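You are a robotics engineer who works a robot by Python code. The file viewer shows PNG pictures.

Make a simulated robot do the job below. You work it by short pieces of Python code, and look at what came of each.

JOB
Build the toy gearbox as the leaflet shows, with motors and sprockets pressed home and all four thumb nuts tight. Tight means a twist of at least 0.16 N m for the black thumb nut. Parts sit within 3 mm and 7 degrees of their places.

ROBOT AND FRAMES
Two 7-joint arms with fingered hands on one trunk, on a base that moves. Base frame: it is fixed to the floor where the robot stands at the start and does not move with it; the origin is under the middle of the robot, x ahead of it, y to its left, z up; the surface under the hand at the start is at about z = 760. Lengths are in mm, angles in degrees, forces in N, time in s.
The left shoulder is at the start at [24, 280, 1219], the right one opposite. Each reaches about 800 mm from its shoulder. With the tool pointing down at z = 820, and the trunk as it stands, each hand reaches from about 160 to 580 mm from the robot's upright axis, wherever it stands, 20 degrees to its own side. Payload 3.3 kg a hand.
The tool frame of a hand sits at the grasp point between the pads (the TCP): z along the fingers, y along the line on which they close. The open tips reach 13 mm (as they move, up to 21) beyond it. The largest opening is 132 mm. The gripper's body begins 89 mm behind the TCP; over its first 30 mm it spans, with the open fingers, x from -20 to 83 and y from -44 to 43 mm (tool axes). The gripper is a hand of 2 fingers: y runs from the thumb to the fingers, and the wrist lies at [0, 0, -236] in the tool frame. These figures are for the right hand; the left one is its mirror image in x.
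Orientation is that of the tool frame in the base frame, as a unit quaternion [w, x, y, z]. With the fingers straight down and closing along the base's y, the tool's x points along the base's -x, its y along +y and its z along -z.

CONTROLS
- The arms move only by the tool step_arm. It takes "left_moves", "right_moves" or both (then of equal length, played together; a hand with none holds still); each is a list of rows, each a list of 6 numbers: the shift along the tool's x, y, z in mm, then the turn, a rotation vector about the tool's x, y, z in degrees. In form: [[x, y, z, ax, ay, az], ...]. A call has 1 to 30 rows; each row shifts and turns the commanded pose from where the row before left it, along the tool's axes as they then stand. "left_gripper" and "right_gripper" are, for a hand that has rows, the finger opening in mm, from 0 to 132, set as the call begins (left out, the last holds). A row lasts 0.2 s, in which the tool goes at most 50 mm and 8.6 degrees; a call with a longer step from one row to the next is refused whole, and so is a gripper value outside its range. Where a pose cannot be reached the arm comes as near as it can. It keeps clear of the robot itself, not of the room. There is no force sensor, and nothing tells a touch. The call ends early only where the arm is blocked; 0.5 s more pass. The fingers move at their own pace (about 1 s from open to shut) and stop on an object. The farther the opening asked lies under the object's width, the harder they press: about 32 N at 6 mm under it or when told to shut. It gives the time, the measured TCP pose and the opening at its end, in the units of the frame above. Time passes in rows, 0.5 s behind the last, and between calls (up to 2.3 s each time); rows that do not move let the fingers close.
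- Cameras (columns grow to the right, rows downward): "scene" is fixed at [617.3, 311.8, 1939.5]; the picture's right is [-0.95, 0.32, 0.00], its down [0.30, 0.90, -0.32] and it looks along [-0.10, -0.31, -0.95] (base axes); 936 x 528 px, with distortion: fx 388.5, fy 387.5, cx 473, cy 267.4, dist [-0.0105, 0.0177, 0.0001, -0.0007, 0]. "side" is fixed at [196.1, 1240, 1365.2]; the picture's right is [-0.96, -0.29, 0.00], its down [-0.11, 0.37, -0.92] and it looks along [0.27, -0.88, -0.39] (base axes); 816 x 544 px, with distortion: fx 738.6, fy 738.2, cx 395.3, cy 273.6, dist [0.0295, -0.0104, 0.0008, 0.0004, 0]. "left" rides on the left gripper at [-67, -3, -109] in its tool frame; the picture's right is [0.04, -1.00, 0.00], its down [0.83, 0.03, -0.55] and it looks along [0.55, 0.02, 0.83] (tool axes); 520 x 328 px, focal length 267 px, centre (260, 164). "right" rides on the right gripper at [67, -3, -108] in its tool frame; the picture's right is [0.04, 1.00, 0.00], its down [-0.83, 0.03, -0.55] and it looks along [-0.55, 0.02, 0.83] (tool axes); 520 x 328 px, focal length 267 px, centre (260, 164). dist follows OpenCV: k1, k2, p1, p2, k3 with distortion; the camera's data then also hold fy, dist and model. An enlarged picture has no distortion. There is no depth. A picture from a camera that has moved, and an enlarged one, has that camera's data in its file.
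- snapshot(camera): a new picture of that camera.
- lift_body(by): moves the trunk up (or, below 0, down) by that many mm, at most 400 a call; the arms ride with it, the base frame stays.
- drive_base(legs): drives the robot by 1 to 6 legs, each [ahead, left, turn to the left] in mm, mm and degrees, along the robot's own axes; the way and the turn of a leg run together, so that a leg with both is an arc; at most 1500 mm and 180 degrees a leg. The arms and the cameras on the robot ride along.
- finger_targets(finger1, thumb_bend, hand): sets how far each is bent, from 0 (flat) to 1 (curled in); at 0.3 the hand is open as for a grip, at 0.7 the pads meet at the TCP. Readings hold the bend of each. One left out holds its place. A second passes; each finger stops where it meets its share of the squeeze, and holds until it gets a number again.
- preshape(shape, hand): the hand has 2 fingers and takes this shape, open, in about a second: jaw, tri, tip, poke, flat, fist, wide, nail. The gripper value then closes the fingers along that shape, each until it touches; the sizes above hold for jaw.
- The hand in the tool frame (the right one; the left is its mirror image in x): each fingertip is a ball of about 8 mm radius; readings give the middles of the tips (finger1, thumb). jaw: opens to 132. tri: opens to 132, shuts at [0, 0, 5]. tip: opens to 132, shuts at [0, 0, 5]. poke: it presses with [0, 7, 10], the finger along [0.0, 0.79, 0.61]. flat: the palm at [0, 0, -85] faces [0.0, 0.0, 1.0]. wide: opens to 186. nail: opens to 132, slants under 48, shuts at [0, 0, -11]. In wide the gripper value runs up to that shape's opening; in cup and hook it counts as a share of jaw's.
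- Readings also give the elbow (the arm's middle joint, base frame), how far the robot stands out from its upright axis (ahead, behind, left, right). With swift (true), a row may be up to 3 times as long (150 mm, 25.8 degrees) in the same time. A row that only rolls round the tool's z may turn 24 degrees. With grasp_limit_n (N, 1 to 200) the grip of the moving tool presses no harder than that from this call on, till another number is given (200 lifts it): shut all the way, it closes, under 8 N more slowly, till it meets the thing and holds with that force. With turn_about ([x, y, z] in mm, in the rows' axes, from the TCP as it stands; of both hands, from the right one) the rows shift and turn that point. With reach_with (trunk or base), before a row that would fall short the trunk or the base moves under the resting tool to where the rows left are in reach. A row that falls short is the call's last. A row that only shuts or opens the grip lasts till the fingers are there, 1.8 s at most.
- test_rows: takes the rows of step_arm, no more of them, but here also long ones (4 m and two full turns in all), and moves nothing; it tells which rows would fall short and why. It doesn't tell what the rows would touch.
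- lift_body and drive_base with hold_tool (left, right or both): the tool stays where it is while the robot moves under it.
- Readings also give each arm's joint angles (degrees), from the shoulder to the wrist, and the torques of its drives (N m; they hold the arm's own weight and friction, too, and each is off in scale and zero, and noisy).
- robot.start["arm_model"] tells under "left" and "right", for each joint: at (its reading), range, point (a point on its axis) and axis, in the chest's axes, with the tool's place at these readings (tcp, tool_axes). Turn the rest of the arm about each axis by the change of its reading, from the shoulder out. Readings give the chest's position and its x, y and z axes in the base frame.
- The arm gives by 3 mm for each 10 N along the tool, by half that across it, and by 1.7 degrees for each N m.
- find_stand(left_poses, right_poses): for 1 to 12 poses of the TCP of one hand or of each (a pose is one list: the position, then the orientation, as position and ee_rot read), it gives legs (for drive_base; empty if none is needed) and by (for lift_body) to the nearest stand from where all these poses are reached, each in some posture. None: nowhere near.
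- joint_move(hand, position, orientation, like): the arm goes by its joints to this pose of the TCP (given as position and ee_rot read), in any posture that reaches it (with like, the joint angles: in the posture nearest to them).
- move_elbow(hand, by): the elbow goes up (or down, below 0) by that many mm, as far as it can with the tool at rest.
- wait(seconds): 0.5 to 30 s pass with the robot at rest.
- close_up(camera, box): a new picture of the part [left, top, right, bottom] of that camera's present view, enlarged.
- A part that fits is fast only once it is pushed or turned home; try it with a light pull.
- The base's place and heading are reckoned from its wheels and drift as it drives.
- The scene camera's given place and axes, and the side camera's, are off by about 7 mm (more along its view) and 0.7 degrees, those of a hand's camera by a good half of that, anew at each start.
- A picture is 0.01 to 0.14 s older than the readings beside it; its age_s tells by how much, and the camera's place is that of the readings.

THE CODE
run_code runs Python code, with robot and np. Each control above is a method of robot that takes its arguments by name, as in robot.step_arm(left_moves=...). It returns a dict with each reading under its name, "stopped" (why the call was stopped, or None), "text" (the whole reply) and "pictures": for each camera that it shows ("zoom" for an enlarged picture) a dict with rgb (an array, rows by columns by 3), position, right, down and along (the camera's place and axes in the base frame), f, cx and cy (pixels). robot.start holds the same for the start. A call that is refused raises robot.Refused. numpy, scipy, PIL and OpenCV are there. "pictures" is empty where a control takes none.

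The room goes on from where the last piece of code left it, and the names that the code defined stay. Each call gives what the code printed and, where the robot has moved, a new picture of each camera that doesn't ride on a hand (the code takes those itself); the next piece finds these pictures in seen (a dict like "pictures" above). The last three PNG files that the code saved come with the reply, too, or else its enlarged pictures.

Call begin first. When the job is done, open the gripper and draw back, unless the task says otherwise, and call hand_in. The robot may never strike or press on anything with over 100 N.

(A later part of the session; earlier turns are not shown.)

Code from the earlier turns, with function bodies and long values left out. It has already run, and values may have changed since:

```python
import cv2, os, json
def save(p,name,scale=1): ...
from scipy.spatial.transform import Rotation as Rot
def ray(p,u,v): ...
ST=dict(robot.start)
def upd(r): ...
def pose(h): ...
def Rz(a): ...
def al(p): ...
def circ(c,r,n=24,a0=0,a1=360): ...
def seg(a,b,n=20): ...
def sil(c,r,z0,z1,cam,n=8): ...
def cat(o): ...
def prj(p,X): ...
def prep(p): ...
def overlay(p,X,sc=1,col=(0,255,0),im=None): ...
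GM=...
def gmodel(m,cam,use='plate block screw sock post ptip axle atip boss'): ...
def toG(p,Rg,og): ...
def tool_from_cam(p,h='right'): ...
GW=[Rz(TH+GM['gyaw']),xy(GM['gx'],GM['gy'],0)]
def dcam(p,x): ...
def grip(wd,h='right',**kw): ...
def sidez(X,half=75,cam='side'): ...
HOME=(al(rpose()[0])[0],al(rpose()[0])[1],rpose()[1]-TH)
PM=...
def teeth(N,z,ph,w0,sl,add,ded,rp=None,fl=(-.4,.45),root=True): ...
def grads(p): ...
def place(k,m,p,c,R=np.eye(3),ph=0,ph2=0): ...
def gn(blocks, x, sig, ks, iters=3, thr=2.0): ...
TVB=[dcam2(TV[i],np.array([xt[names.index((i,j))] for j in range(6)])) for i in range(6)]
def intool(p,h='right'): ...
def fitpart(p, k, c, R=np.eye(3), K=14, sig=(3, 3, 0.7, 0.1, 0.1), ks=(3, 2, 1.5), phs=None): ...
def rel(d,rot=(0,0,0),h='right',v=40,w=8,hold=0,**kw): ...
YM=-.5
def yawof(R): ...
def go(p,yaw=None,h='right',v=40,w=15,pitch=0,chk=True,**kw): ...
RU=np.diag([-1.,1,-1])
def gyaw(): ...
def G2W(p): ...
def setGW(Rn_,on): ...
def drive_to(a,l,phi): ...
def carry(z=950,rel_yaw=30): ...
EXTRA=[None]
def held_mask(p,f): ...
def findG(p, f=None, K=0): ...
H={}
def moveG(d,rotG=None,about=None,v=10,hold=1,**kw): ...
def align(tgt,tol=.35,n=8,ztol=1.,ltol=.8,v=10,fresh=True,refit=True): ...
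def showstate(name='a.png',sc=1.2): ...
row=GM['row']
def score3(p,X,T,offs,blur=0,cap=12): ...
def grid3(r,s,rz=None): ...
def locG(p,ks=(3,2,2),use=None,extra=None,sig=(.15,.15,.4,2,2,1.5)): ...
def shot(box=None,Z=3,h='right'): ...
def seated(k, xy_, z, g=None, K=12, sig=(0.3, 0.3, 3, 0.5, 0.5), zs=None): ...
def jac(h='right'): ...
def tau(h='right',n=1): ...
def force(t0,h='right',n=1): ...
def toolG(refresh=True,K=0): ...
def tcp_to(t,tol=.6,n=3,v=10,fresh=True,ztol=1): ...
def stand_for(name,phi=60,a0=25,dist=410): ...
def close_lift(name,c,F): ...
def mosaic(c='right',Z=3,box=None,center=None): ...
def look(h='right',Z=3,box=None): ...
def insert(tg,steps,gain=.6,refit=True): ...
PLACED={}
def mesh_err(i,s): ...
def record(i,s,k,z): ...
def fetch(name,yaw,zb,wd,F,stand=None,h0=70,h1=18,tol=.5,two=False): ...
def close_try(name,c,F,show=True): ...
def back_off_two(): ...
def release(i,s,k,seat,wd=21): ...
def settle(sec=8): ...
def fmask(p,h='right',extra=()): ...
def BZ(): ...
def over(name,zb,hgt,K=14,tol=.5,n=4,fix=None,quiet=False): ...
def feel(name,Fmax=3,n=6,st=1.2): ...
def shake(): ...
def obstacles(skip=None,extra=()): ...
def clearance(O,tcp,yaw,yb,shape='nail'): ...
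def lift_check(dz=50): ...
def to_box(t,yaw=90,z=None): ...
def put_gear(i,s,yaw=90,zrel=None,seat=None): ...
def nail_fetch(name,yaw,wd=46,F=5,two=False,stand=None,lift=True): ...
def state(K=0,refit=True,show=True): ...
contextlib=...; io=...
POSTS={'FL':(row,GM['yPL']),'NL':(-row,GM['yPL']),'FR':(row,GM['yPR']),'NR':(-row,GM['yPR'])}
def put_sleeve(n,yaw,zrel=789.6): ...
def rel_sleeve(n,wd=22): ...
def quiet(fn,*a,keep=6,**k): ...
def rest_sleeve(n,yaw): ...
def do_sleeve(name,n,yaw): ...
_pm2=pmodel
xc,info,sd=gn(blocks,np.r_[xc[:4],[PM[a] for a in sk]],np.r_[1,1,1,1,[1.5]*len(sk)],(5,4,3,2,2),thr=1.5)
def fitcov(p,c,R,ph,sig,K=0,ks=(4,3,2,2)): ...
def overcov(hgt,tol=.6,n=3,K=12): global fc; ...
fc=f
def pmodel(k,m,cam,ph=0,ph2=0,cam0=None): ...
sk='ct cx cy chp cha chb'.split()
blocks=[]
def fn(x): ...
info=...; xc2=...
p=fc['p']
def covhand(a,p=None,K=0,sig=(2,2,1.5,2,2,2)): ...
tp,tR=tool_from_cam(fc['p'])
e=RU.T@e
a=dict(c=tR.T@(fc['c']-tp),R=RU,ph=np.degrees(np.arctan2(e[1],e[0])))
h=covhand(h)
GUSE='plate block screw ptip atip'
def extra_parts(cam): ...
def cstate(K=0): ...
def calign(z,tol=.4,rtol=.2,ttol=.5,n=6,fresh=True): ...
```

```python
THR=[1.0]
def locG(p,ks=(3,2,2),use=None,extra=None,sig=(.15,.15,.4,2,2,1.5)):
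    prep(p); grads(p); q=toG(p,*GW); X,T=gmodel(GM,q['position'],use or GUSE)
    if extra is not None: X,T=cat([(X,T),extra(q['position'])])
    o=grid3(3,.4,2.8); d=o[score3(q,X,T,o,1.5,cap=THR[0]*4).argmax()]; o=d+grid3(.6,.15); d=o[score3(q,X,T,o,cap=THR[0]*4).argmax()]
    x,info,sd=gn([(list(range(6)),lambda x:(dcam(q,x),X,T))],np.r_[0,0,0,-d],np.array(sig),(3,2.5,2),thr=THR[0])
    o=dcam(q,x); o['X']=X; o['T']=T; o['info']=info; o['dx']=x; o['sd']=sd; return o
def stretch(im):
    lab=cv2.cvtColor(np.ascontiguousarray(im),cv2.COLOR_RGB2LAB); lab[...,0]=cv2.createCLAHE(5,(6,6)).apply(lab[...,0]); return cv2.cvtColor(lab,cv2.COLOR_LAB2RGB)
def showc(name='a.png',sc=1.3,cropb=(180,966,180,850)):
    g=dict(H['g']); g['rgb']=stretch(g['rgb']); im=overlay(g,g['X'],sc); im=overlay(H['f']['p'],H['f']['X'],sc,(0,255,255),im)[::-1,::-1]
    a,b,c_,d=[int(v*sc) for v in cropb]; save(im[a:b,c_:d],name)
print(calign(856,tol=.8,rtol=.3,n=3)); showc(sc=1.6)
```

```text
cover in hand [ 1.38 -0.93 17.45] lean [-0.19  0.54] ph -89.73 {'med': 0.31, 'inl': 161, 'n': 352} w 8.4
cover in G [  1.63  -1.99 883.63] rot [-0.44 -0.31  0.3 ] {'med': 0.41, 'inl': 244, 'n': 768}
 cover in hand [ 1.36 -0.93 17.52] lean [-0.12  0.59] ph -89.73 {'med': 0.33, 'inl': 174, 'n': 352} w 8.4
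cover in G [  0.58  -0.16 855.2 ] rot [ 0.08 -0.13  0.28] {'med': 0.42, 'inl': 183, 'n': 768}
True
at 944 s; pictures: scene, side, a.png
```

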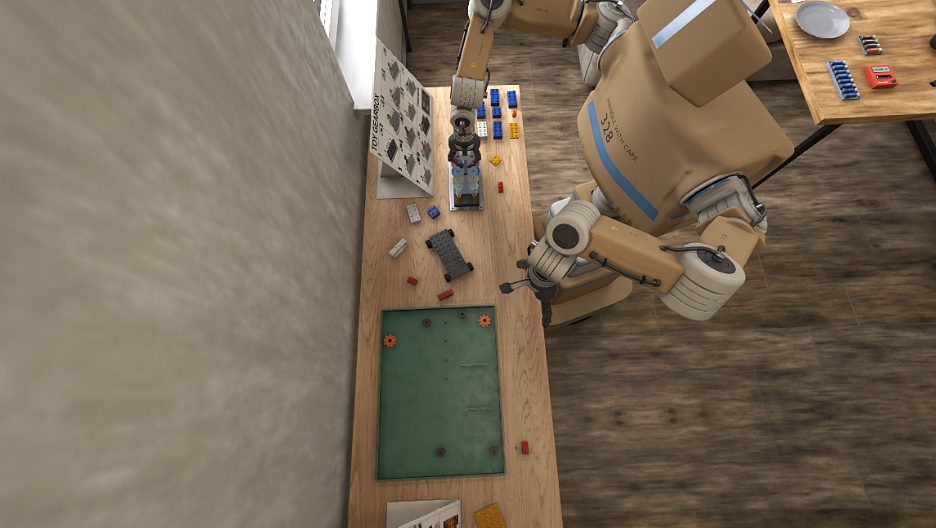

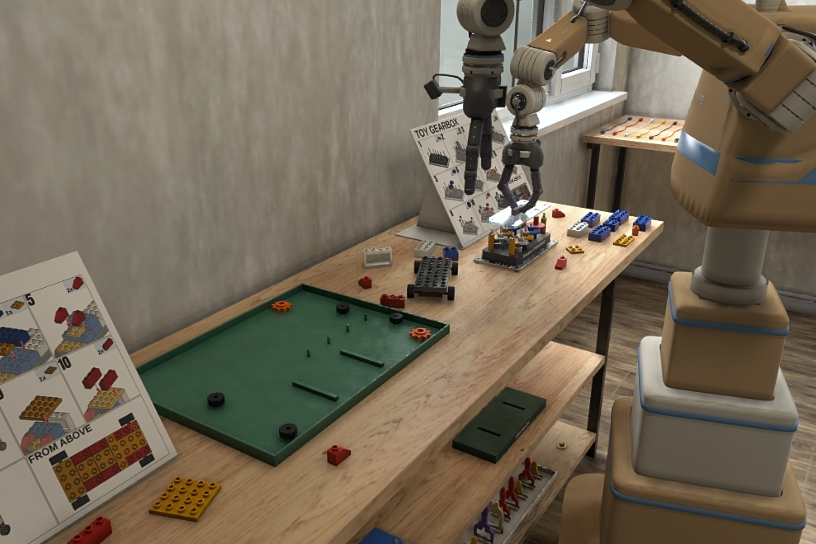

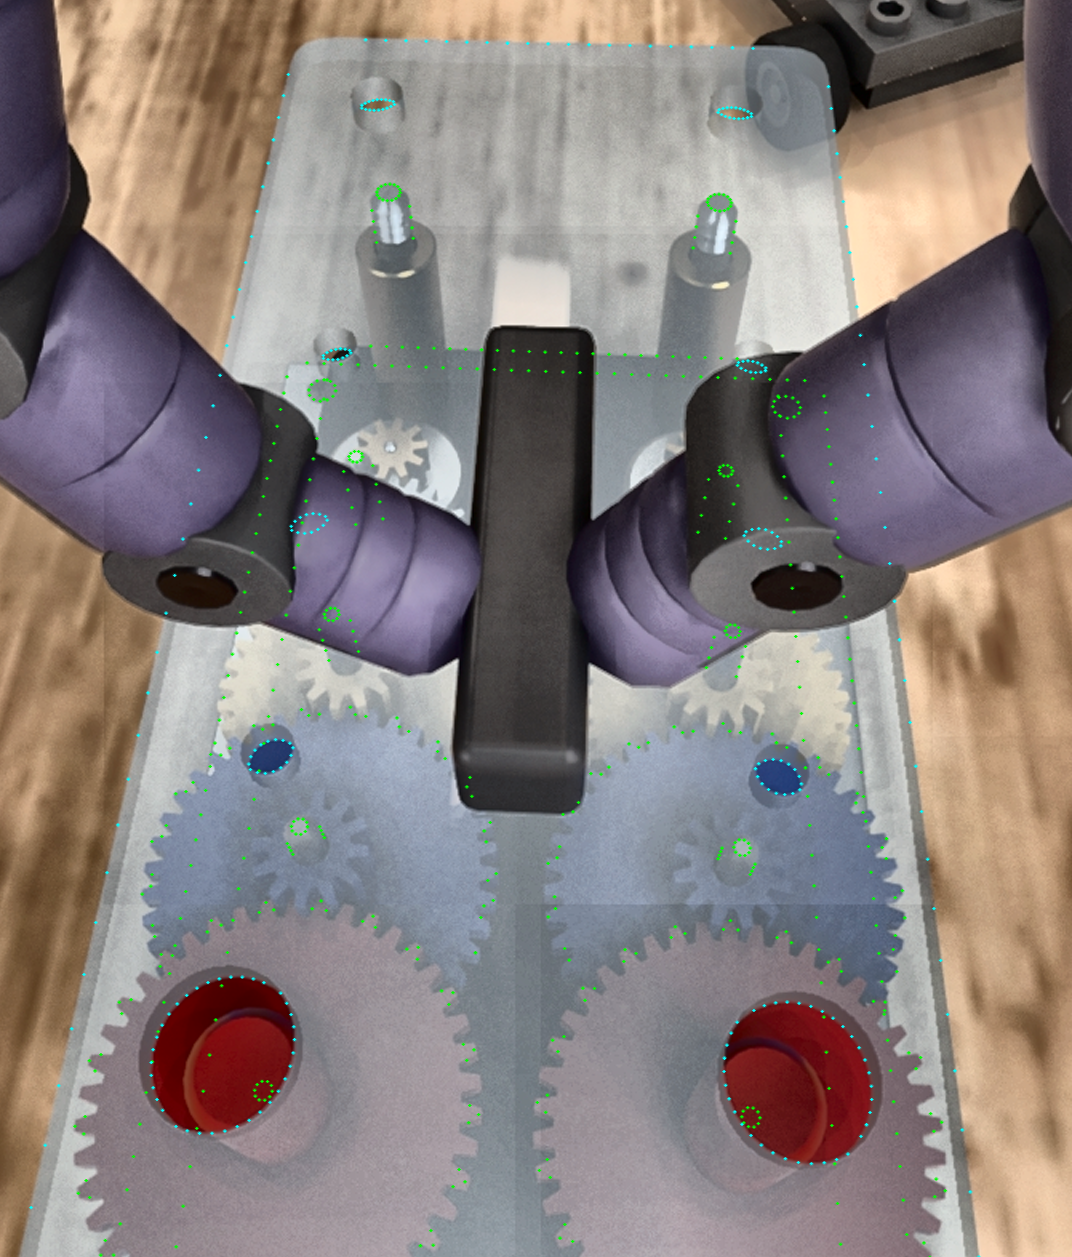

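```python
def cstate(K=0):
    p=shot()
    with contextlib.redirect_stdout(io.StringIO()): h=covhand(H['f'],p)
    H['f']=h; g=findG(p,None,K); H['g']=g
    c=g['tp']+g['tR']@h['c']; Rc_=g['tR']@h['R']@Rz(h['ph']); H['c']=c; H['Rc']=Rc_; H['rv']=Rot.from_matrix(Rc_).as_rotvec(degrees=True)
    print('cover',c,'rot',H['rv'],'hand',h['c'],h['lean'],h['info']['inl'],g['info']['inl'])
ok=calign(846.5,tol=.45,rtol=.18,fresh=False); t0=tau(n=3)
for zt in(842,838.5,836.3,833,830.5):
    e=np.array([0,0,zt])-H['c']; rz=-H['rv'][2] if abs(H['rv'][2])>.15 else 0
    moveG([e[0]*.6,e[1]*.6,e[2]],[0,0,rz*.7],v=2); cstate(); Fv=force(t0); print(Fv)
    if Fv[2]>5 or H['c'][2]>zt+1.7 or np.hypot(*H['rv'][:2])>1.2: print('stop'); break
showc(sc=1.2); save(sidez(G2W([0,0,815])+[5,-8,0],65),'b.png')
```

```text
cover [ -0.29   0.23 847.1 ] rot [ 0.04  0.03 -0.15] hand [ 1.37 -0.93 17.49] [-0.14  0.58] 174 175
cover [ -0.58  -0.33 842.1 ] rot [ 0.02 -0.15 -0.18] hand [ 1.37 -0.94 17.48] [-0.16  0.6 ] 165 165
[ 0.02 -0.02  0.28]
cover [  0.12   0.35 838.49] rot [ 0.02  0.04 -0.14] hand [ 1.41 -0.94 17.35] [-0.18  0.46] 156 161
[ 0.31 -0.11 -2.22]
cover [  0.45   0.43 836.22] rot [-0.16  0.01  0.01] hand [ 1.51 -0.91 17.28] [-0.32  0.48] 139 163
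[-0.62 -1.    1.09]
cover [ -0.59   0.42 833.04] rot [-0.28  0.3   0.05] hand [ 1.59 -0.95 17.27] [-0.53  0.37] 138 166
[-0.07 -1.06  0.11]
cover [  0.41   0.42 830.22] rot [-0.36  0.25  0.08] hand [ 1.61 -0.91 17.25] [-0.57  0.52] 125 152
[-0.36 -1.39  0.56]
at 950 s; pictures: scene, side, a.png, b.png
```

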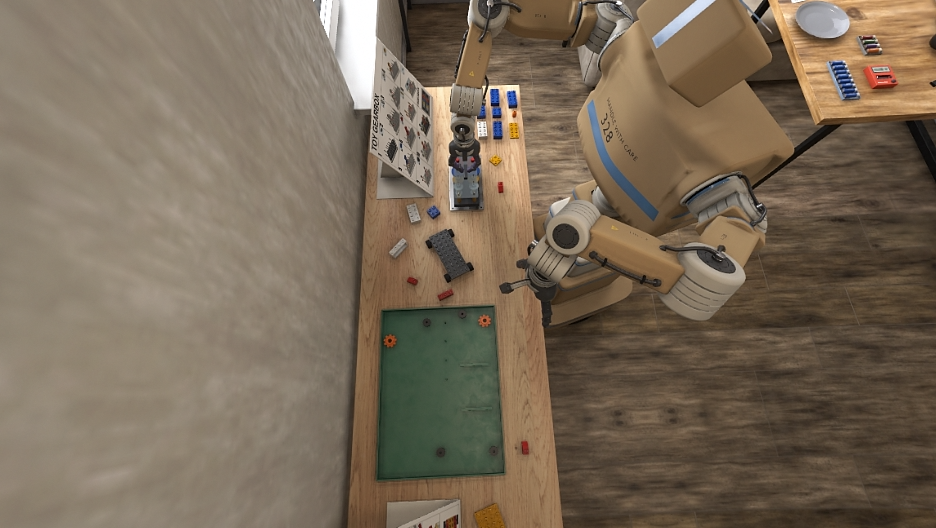

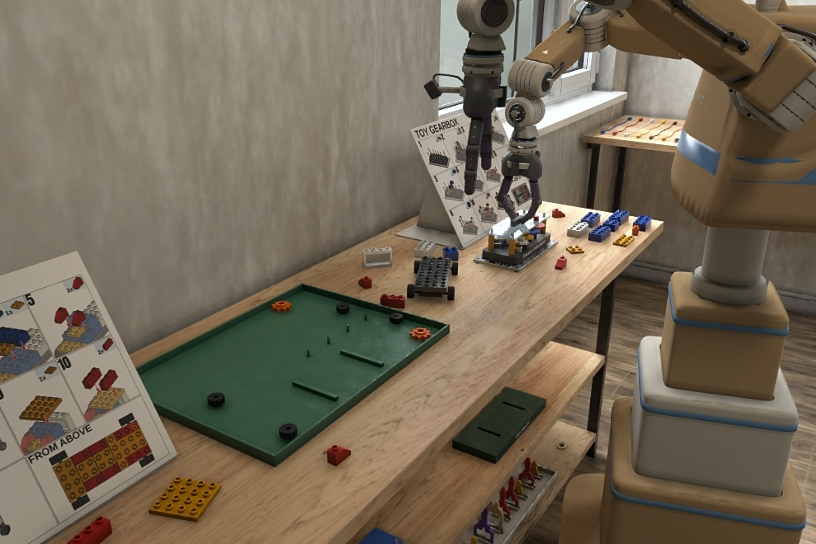

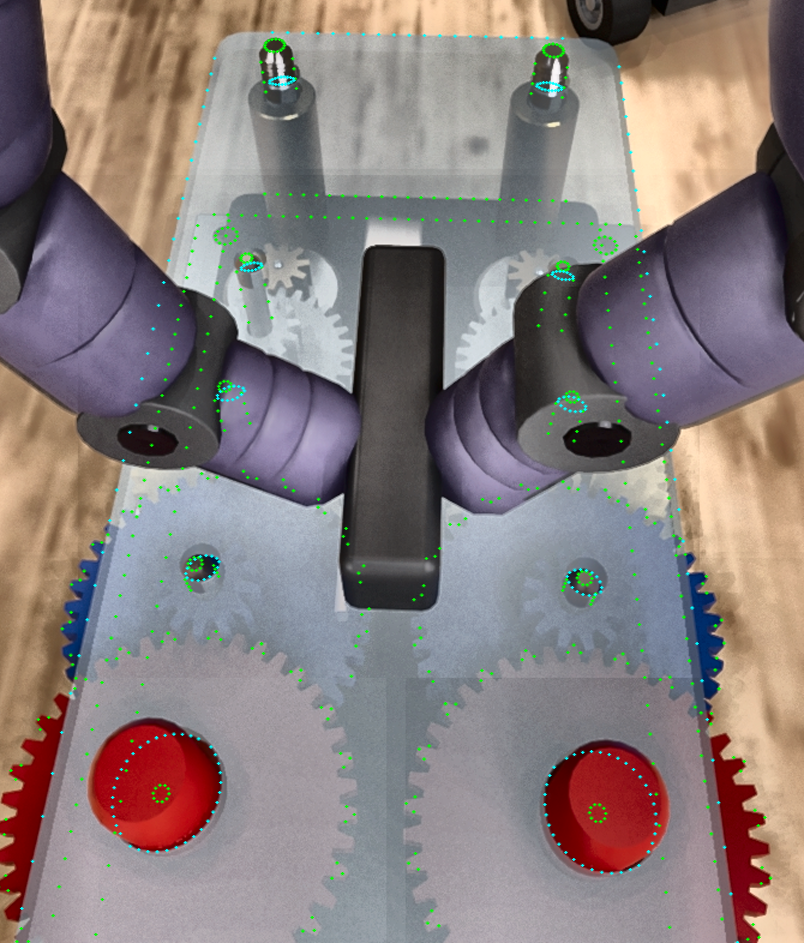

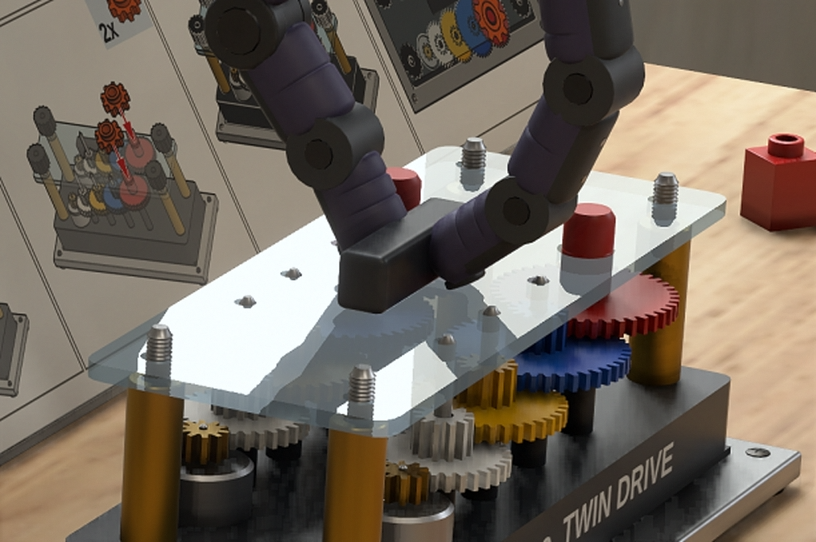

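```python
for i in range(2):
    moveG([-H['c'][0]*.5,-H['c'][1]*.5,-1.2],v=1); cstate(); Fv=force(t0); print(Fv)
    if Fv[2]>2.5: break
grip(24); rel([0,0,-15],v=5); rel([0,0,-40],v=15); grip(110)
CV=[]
for yaw in(90,0):
    go(G2W([0,0,905]),gyaw()+yaw); g=findG(shot()); fcv=fitcov(g,[0,0,828.7],np.eye(3),0,(.5,.5,2,.5,.5,.3)); CV.append((g,fcv)); print(g['info'],fcv['c'],fcv['tilt'],fcv['ph'],fcv['info'])
save(overlay(g,fcv['X'],1)[::-1,::-1][350:],'a.png'); save(sidez(G2W([0,0,815])+[5,-8,0],65),'b.png')
```

```text
cover [  0.59   0.4  829.63] rot [-0.39  0.07  0.07] hand [ 1.61 -0.9  17.25] [-0.59  0.62] 119 147
[-0.24 -1.05 -0.13]
cover [  0.03   0.27 828.9 ] rot [-0.2  -0.1  -0.09] hand [ 1.45 -0.93 17.14] [-0.41  0.35] 139 157
[ 1.   -0.19  2.1 ]
{'med': 0.42, 'inl': 319, 'n': 768} [  0.54   0.29 828.66] [ 0.07 -0.05] -0.06598878140834147 {'med': 0.47, 'inl': 162, 'n': 352}
{'med': 0.45, 'inl': 369, 'n': 768} [  0.31   0.3  829.11] [0.03 0.41] 0.031061803649406815 {'med': 0.35, 'inl': 226, 'n': 352}
at 959 s; pictures: scene, side, a.png, b.png
```

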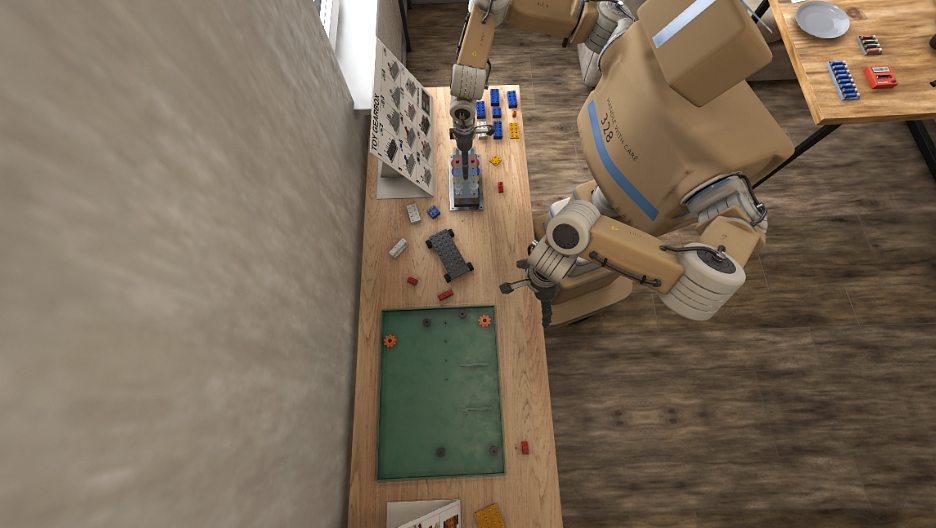

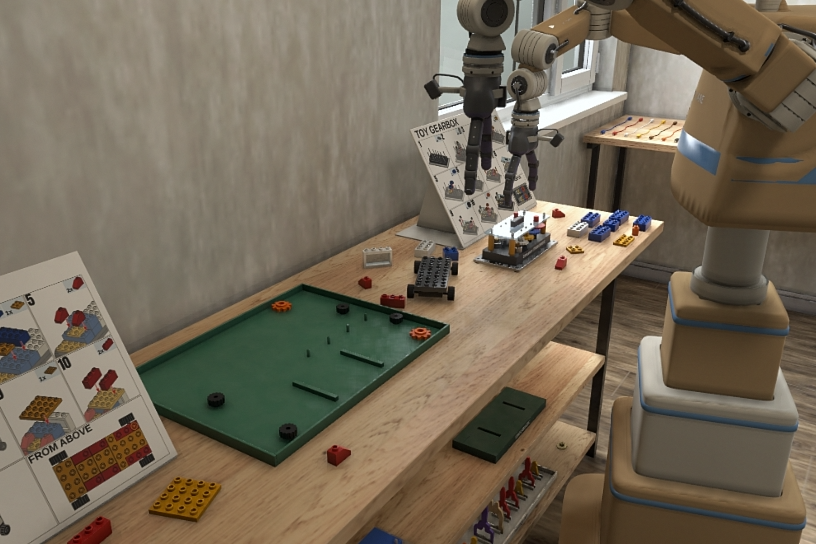

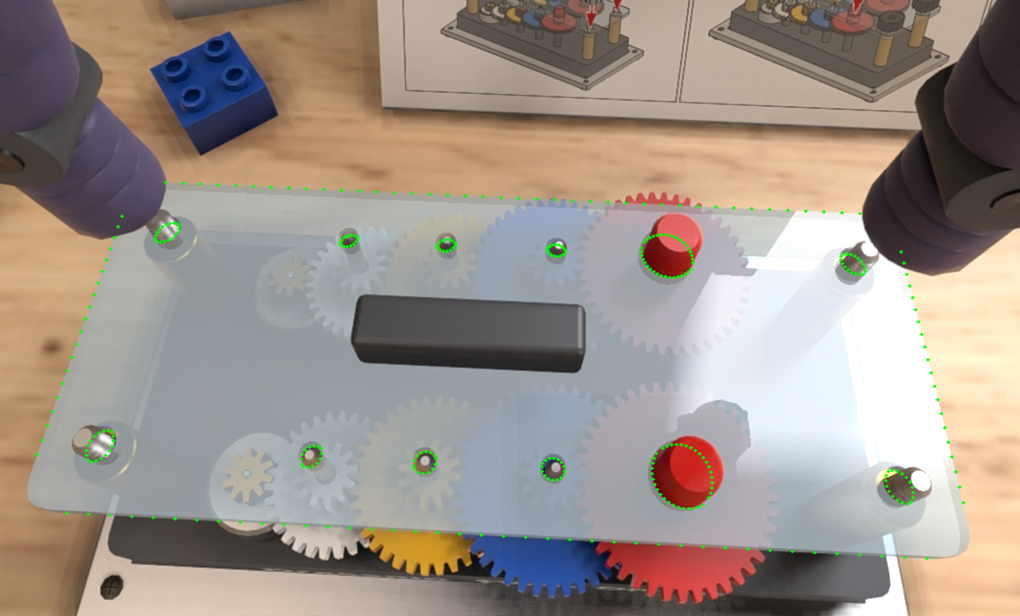

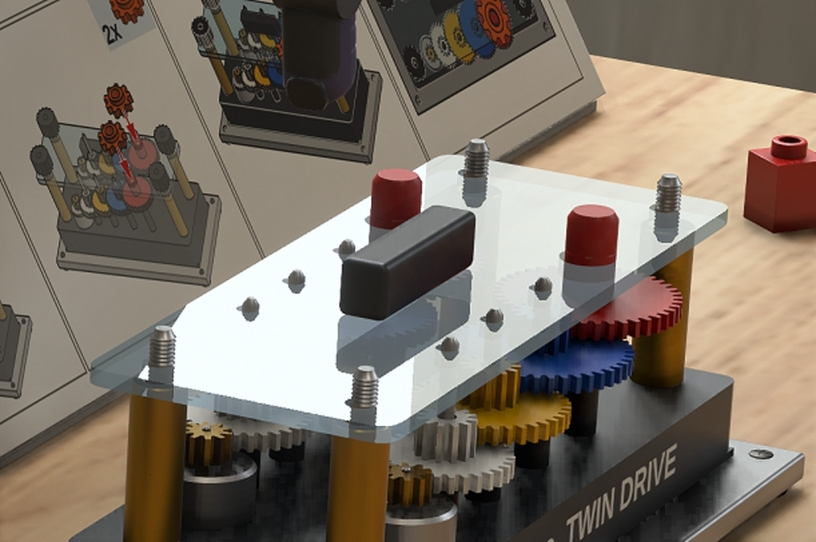

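```python
THR[0]=1.5; grip(44)
def get_nut(name,yaw,two=False,F=8):
    c=fetch(name,yaw,9.6,35,F,tol=.45,two=two); ok=close_try(name,c,F)
    return ok and shake()
ok=get_nut('nut1',90); print(ok)
```

```text
stand [ 29.42 154.85] 59.6
[104.4, 56.7, -128.1, 88.0, -63.4, 7.9, 0.3]
 over nut1 70 [-2.35  0.13  0.94] 76 766.5
 shift [3.28 2.37 0.  ]
 over nut1 18 [ 0.96 -0.38 -3.78] 76 765.6
 over nut1 18 [ 0.41 -0.53  1.01] 76 765.3
 over nut1 0 [ 0.3  -0.03  1.65] 75 765.5
 over nut1 0 [ 0.14 -0.37 -0.67] 77 764.9
22.2 [[-0.2, 18.8, 4.7], [-0.9, -18.5, 4.0]] [-0.71 -0.08  2.06]
 inhand nut [ 0.26  0.14 13.36] lean [-0.11 -0.34] {'med': 0.18, 'inl': 62, 'n': 80} w 22.2 ph 13.4
 inhand nut [ 0.3   0.48 13.2 ] lean [-0.19 -0.47] {'med': 0.18, 'inl': 60, 'n': 80} w 22.1 ph 13.9
 inhand nut [ 0.26  0.49 13.27] lean [-0.19 -0.51] {'med': 0.23, 'inl': 60, 'n': 80} w 22.1 ph 13.9
held True
 inhand nut [ 0.22  0.46 13.32] lean [-0.11 -0.33] {'med': 0.22, 'inl': 60, 'n': 80} w 22.1 ph 14.1
stable True [[-0.2, 18.8, 4.7], [-0.1, -17.4, 3.1]]
True
at 982 s; pictures: scene, side, a.png
```

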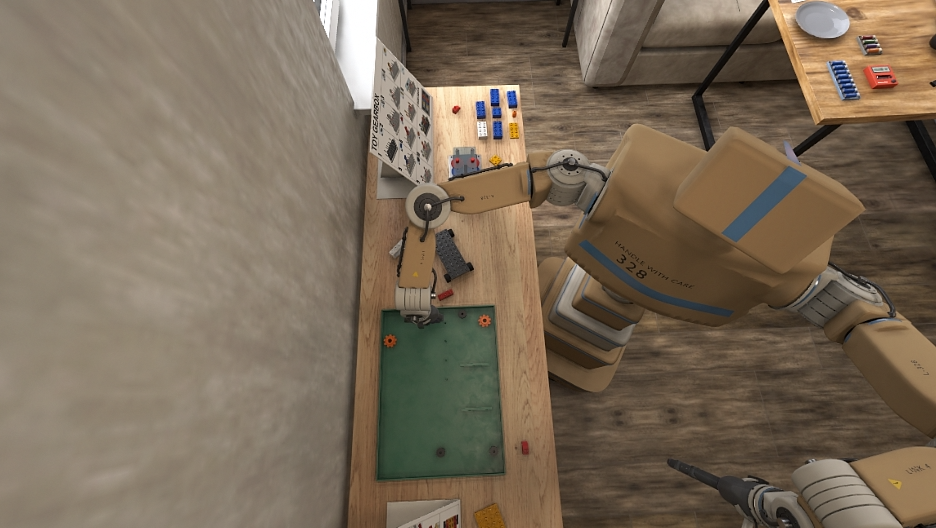

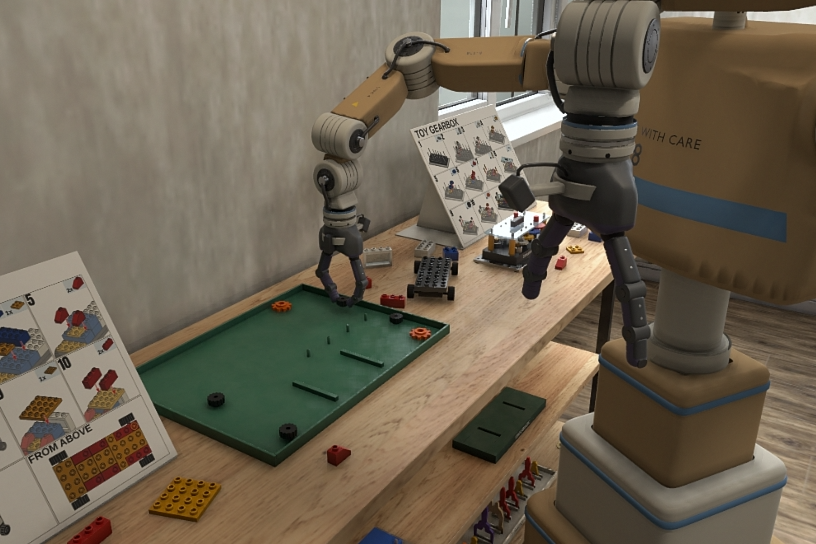

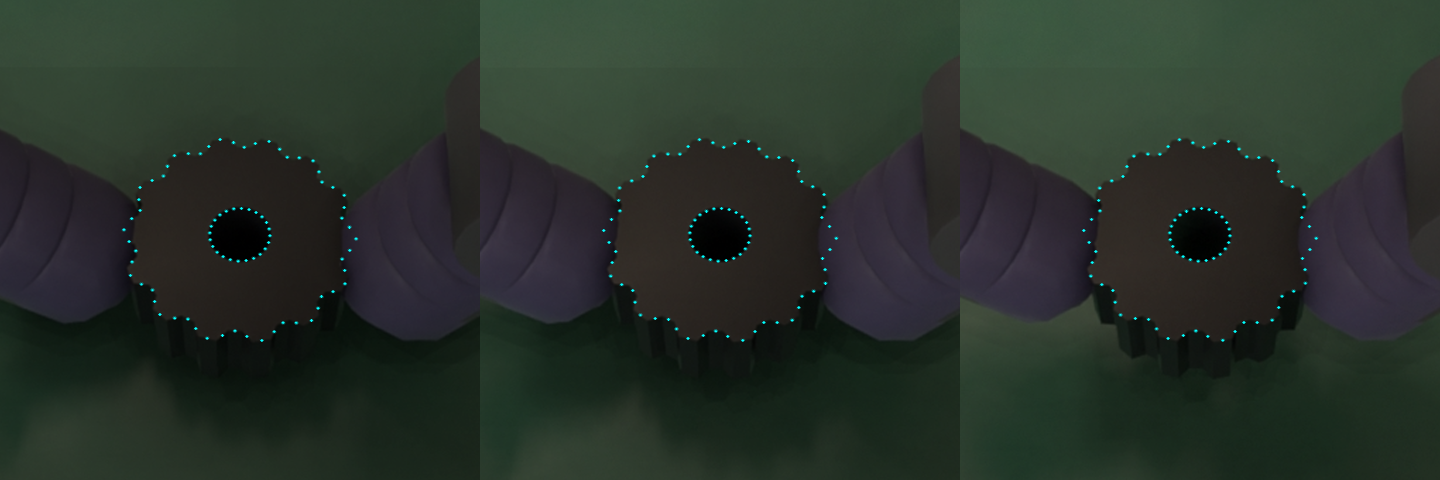

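```python
NUTS={}
def extra_parts(cam):
    o=[]; cv_=np.array([.4,.3,828.7]); cm=cam-cv_; t=PM['ct']
    for s in(-1,1):
        z=t if s*cm[0]<PM['cx'] else 0; o.append(seg(cv_+[s*PM['cx'],-88,z],cv_+[s*PM['cx'],88,z],24))
        z=t if s*cm[1]<PM['cy'] else 0; o.append(seg(cv_+[-28,s*PM['cy'],z],cv_+[28,s*PM['cy'],z],14))
        o.append(sil(np.array([s*row,GM['y4'],0]),6.,834,841,cam,4))
    return cat(o)
EXTRA[0]=extra_parts
def j7(): return ST['right_joint angles'][6]
def nut_over(n):
    tg=np.array(POSTS[n]); go(G2W([*tg,880]),gyaw()+180); state()
    y=yawof(pose('right')[1])+(j7()+158); y=min(y,gyaw()+238+360*np.round((y-gyaw()-238)/360)); go(G2W([*tg,872]),y); state(); print('j7',j7(),'yaw',yawof(H['g']['tR']))
    align([*tg,848],tol=1.5,ztol=2,fresh=False,ltol=1.2,n=2); return align([*tg,842.3],tol=.4,ztol=.9,fresh=False,ltol=1.2)
lift_check(50); to_box(POSTS['FL'],90); nut_over('FL'); showstate(sc=.9)
```

```text
inhand nut [ 0.19  0.46 13.39] lean [-0.17 -0.3 ] {'med': 0.29, 'inl': 60, 'n': 80} w 22.1 ph 14.1
go err [-2.56 -2.51  2.7 ] 0.4004543917666734 [115.5, 39.1, -117.4, 105.1, -74.1, 15.1, 33.1]
stand [  20.6  -113.31] 16.0
 G search [ 0.9  -0.57  0.  ] 0 228
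 8.4 21.4 889.0 lean -1.1 0.7 hand 0.2 0.5 13.4 fit 52/149
 25.7 83.5 867.5 lean -0.5 -1.3 hand 0.2 0.4 13.4 fit 45/130
 25.2 81.7 857.7 lean 0.7 -1.1 hand 0.2 0.5 13.5 fit 49/196
j7 -150.4 yaw -122.08156420071022
 25.4 84.8 848.1 lean 0.1 -0.0 hand 0.2 0.5 13.5 fit 52/167
 25.0 84.8 842.0 lean -0.0 -0.1 hand 0.2 0.5 13.5 fit 53/163
at 999 s; pictures: scene, side, a.png
```

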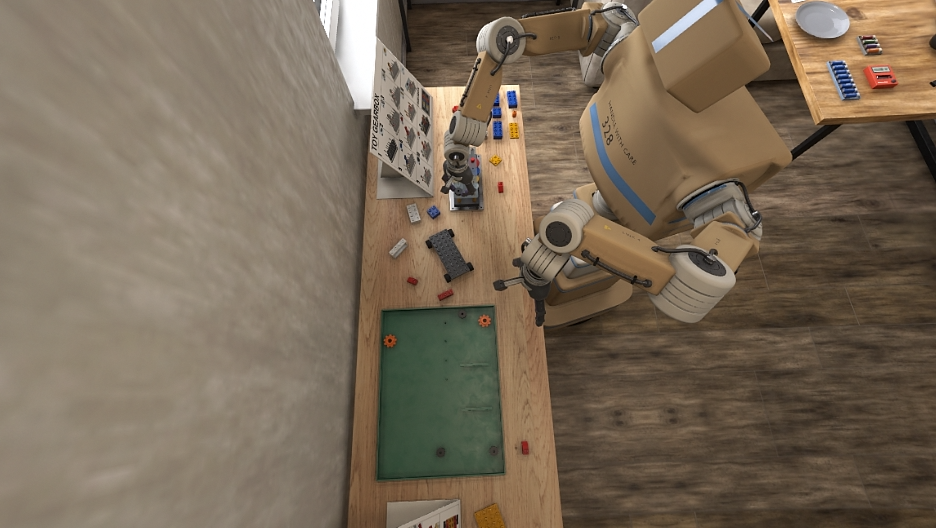

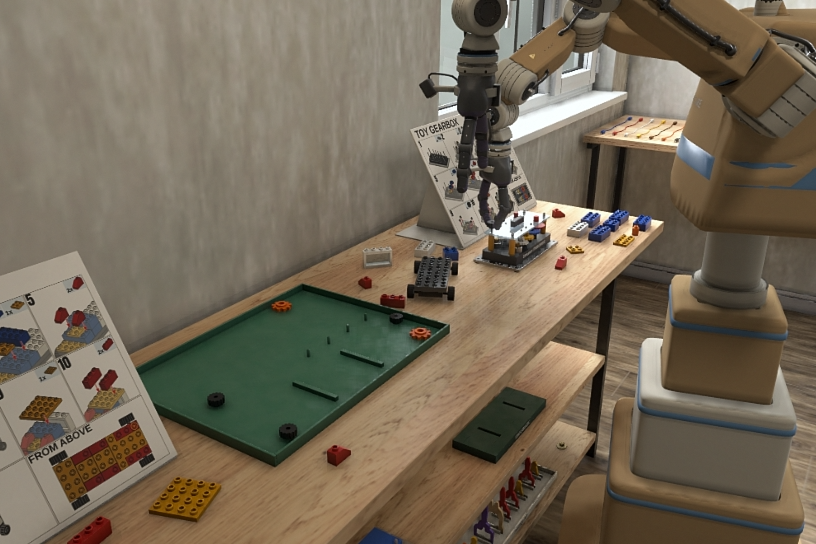

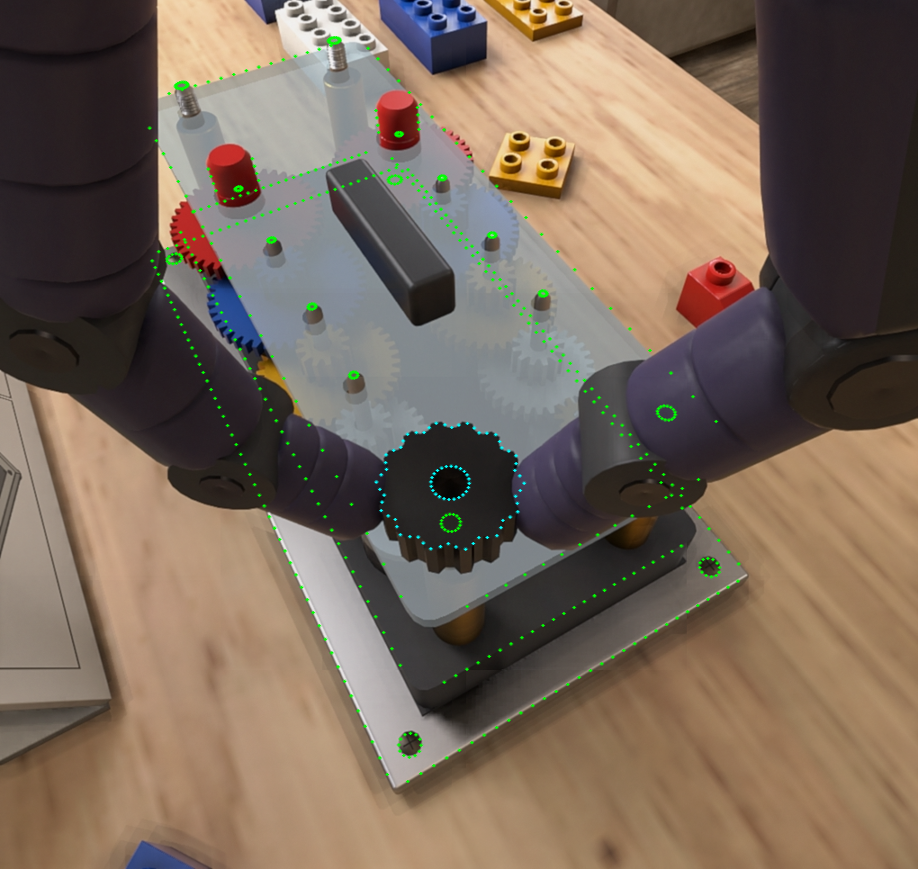

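```python
def nut_down(n,Fmax=2.5):
    tg=np.array(POSTS[n]); t0=tau(n=3); H['t0']=t0
    for i,dz in enumerate((H['c'][2]-839.5,1.2,1.2,1.2,1.2,1.2)):
        e=tg-H['c'][:2]; moveG([e[0]*.6,e[1]*.6,-dz],v=1.5); state(); Fv=force(t0,n=2); print(Fv,ST['right_joint torques'][6])
        if Fv[2]>Fmax or H['c'][2]<834: break
nut_down('FL'); save(sidez(G2W([*POSTS['FL'],840])+[5,-8,0],35),'a.png')
```

```text
25.5 84.7 839.6 lean 0.2 -0.1 hand 0.1 0.5 13.6 fit 52/157
[ 0.14  0.26 -0.01] 0.19
 25.3 84.8 838.1 lean -1.2 -2.5 hand 0.8 0.5 13.6 fit 57/169
[0.52 0.37 1.27] 0.2
 25.3 84.8 836.7 lean -0.1 -0.5 hand 0.3 0.5 13.6 fit 50/160
[0.74 0.65 1.19] 0.2
 25.1 84.3 836.1 lean 0.4 0.1 hand 0.1 0.2 13.6 fit 50/173
[2.5  0.73 3.62] 0.2
at 1004 s; pictures: scene, side, a.png
```

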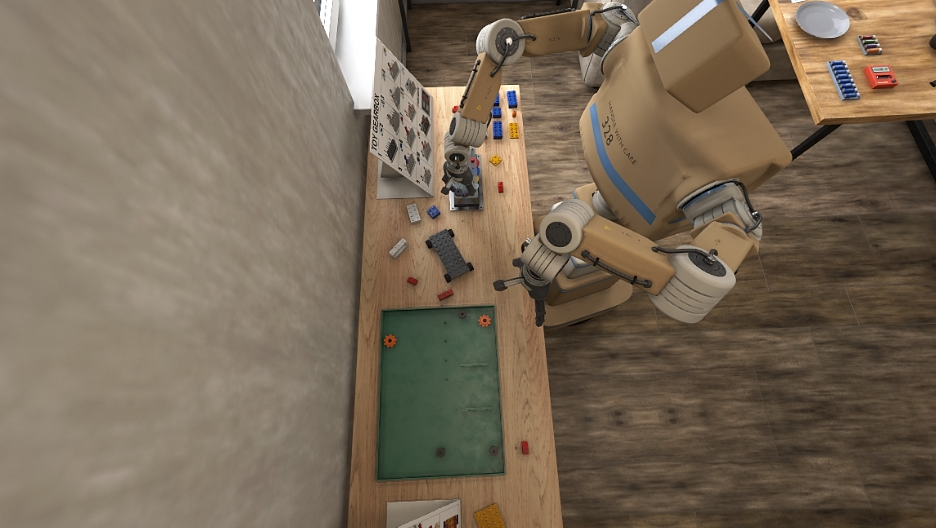

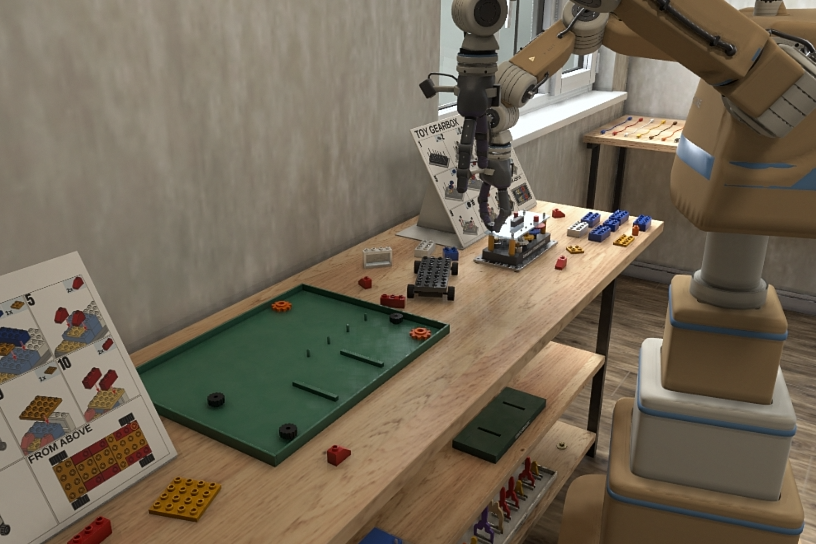

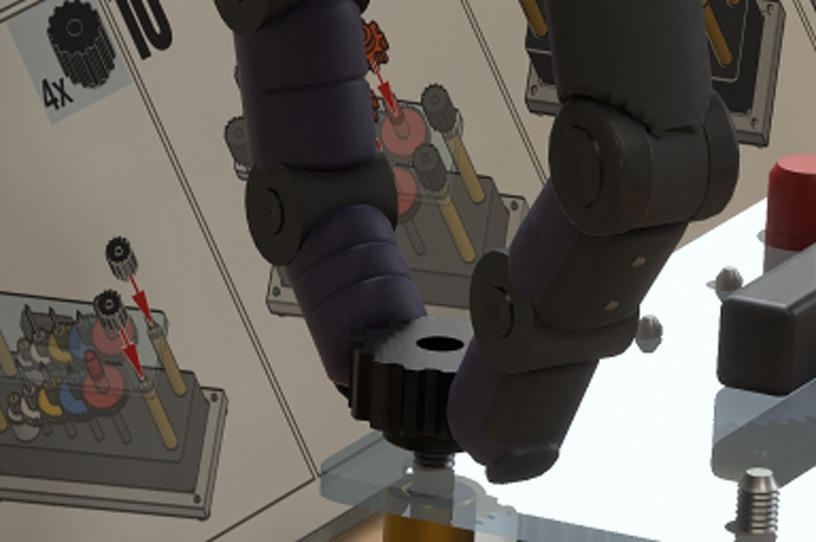

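```python
PITCH=1.25
def turn(deg,dz=0,corr=(0,0),step=8):
    n=int(np.ceil(abs(deg)/step)); c=H['f']['c']; d=H['g']['tR'].T@np.array([corr[0],corr[1],-dz]); rows=[]; R=np.eye(3)
    for i in range(n):
        rows.append([float(a) for a in np.r_[R.T@d/n,0,0,deg/n]]); R=R@Rz(deg/n)
    return upd(robot.step_arm(right_moves=rows+[[0.]*6],turn_about=[float(c[0]),float(c[1]),0.]))
def nstate(n):
    state(show=False); tg=np.array(POSTS[n]); g=H['g']; h=H['f']; Fv=force(H['t0'])
    top=H['c']+H['ax']*PM['nh']; cam=g['position']; u=prj(h['p'],(h['c']+h['R'][:,2]*PM['nh'])[None])[0]; o,d=ray(g,*u); t=(tg-o[:2])@d[:2]/(d[:2]@d[:2]); H['ztop']=(o+t*d)[2]
    print(' yaw %.0f j7 %.0f tau %.2f nut %.1f %.1f %.1f top %.2f hand %.1f %.1f %.1f ph %.1f phG %.1f F %.1f %.1f %.1f fit %d/%d'%(yawof(g['tR']),j7(),ST['right_joint torques'][6],*H['c'],H['ztop'],*h['c'],h['ph'],H['ph']%(360/14),*Fv,h['info']['inl'],g['info']['inl']))
    return Fv
Fv=nstate('FL')
for i in range(5):
    turn(60,PITCH/6*(1 if Fv[2]<4 else 0)); Fv=nstate('FL')
save(sidez(G2W([*POSTS['FL'],840])+[5,-8,0],35),'a.png')
```

```text
yaw -122 j7 -150 tau 0.20 nut 25.1 84.4 836.1 top 849.89 hand 0.2 0.3 13.5 ph 14.7 phG 21.1 F 2.5 0.7 3.7 fit 50/163
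 yaw 178 j7 -100 tau 0.24 nut 25.1 84.5 836.0 top 849.63 hand 0.2 -0.5 13.5 ph 16.7 phG 14.6 F 3.7 -0.8 2.4 fit 44/113
 yaw 118 j7 -43 tau 0.21 nut 25.2 84.6 836.1 top 849.52 hand 0.1 -1.0 13.5 ph 17.5 phG 6.7 F 3.3 -2.1 3.7 fit 45/74
 yaw 58 j7 18 tau 0.18 nut 25.3 84.7 835.6 top 849.30 hand 0.1 -1.1 13.4 ph 18.5 phG 24.6 F 3.2 -3.6 -0.5 fit 48/101
 yaw -2 j7 76 tau 0.20 nut 25.0 84.6 836.1 top 849.32 hand 0.4 -1.3 13.4 ph 19.1 phG 16.8 F 1.1 -3.4 -2.4 fit 53/79
 yaw -62 j7 135 tau 0.26 nut 25.1 84.6 835.6 top 848.87 hand 0.3 -1.0 13.3 ph 19.9 phG 9.3 F -0.9 -1.9 -0.5 fit 60/135
at 1014 s; pictures: scene, side, a.png
```

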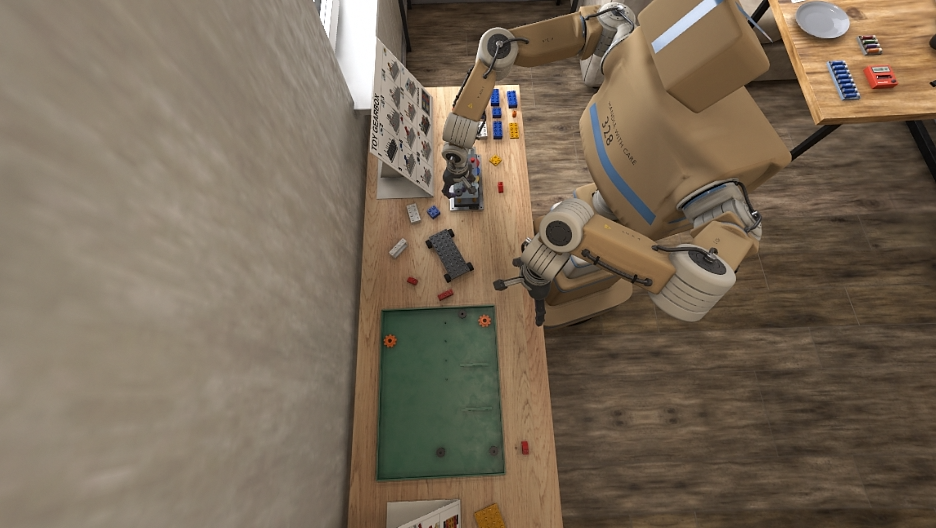

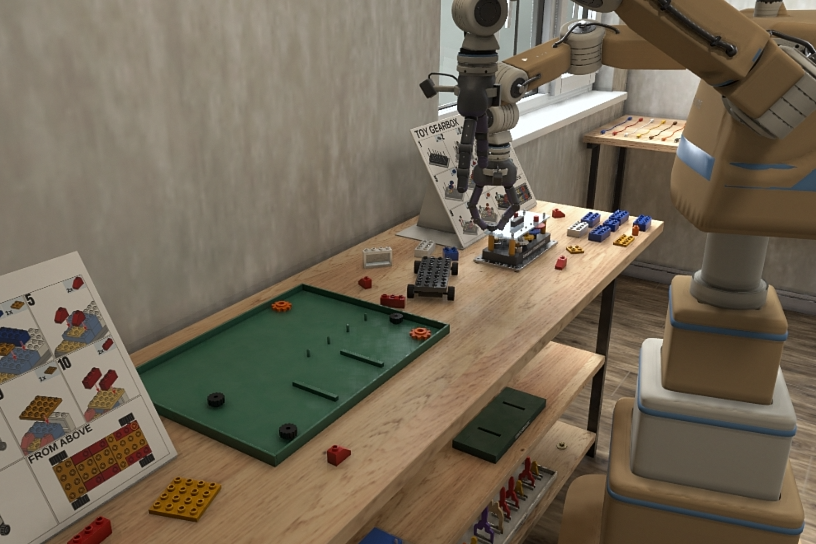

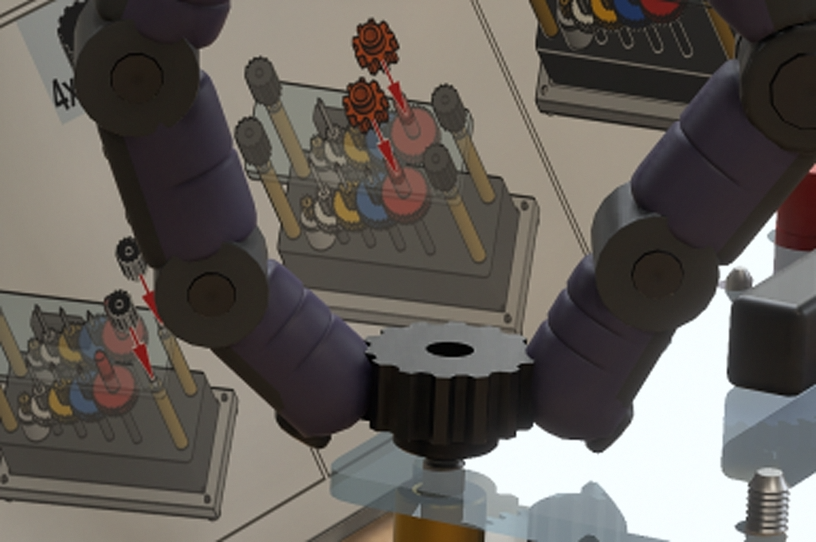

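```python
def regrip(n,F=8,back=None,below=4.2,lift=0):
    grip(33,grasp_limit_n=F); tg=np.array(POSTS[n]); ztop=H['ztop']
    if back is None: back=min((j7()+150)/.95,(238-yawof(H['g']['tR']))%360)
    if lift: rel([0,0,-lift],v=6)
    if back>0:
        k=int(np.ceil(back/20)); upd(robot.step_arm(right_moves=[[0,0,0,0,0,-back/k]]*k+[[0]*6]))
    if lift: rel([0,0,lift],v=6)
    for i in range(4):
        p=shot(); g=findG(p); H['g']=g; want=np.r_[tg,ztop-below+5]-g['tR']@[0,YM,0]; e=want-g['tp']
        if np.hypot(*e[:2])<.45 and abs(e[2])<.6: break
        moveG(e*(1 if np.linalg.norm(e)>1.5 else .7))
    c=g['tR'].T@(np.r_[tg,ztop-PM['nh']]-g['tp']); H['t0']=tau(n=3); grip(0,grasp_limit_n=F)
    H['f']=fitpart(intool(shot()),'nut',c,RU,10,(2,2,.15,1,1)); return nstate(n)
def stroke(n,Fv,total=300,piece=60,tmax=.1):
    tg=np.array(POSTS[n]); done=0; tau0=H['t0'][6]
    while done<total-1 and j7()<155:
        d=min(piece if H['ztop']>847.3 else 30,total-done,160-j7()); ph0=H['f']['ph']
        cor=-GW[0].T@Fv*.06; cor=np.clip(cor[:2],-.3,.3)
        turn(d,PITCH*d/360+np.clip(-Fv[2]*.1,-.4,.2),corr=-cor); Fv=nstate(n); done+=d
        slip=(H['f']['ph']-ph0+12.86)%25.71-12.86
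        if abs(slip)>4 or ST['right_joint torques'][6]-tau0>tmax: print('  snug? slip %.1f'%slip); return True
    return False
Fv=regrip('FL'); snug=stroke('FL',Fv); print(H['t0'][6])
```

```text
yaw -122 j7 -152 tau 0.18 nut 25.2 84.6 835.7 top 849.18 hand 0.3 -0.9 13.6 ph 2.8 phG 9.0 F -0.0 0.3 -0.1 fit 45/174
 yaw 177 j7 -100 tau 0.22 nut 25.7 84.5 836.1 top 848.91 hand 0.8 -1.2 13.6 ph 5.6 phG 2.9 F 3.6 1.5 -2.0 fit 46/113
 yaw 117 j7 -43 tau 0.22 nut 25.4 84.2 835.8 top 848.70 hand 0.9 -0.6 13.5 ph 6.5 phG 20.9 F 2.0 -3.1 0.3 fit 49/73
 yaw 57 j7 16 tau 0.21 nut 24.7 83.9 836.1 top 848.49 hand 1.1 -1.0 13.6 ph 7.5 phG 13.5 F 2.2 -1.8 -2.1 fit 48/93
 yaw -2 j7 75 tau 0.18 nut 24.9 84.6 835.4 top 848.46 hand 1.0 -1.3 13.5 ph 8.4 phG 6.1 F 0.1 -1.4 -2.4 fit 51/83
 yaw -62 j7 133 tau 0.20 nut 25.2 84.5 834.7 top 848.10 hand 1.1 -1.4 13.4 ph 9.3 phG 24.0 F -0.9 -0.6 0.7 fit 60/151
0.19666666666666666
at 1033 s; pictures: scene, side, 5199_zoom.png, 5200_zoom.png, 5201_zoom.png
```

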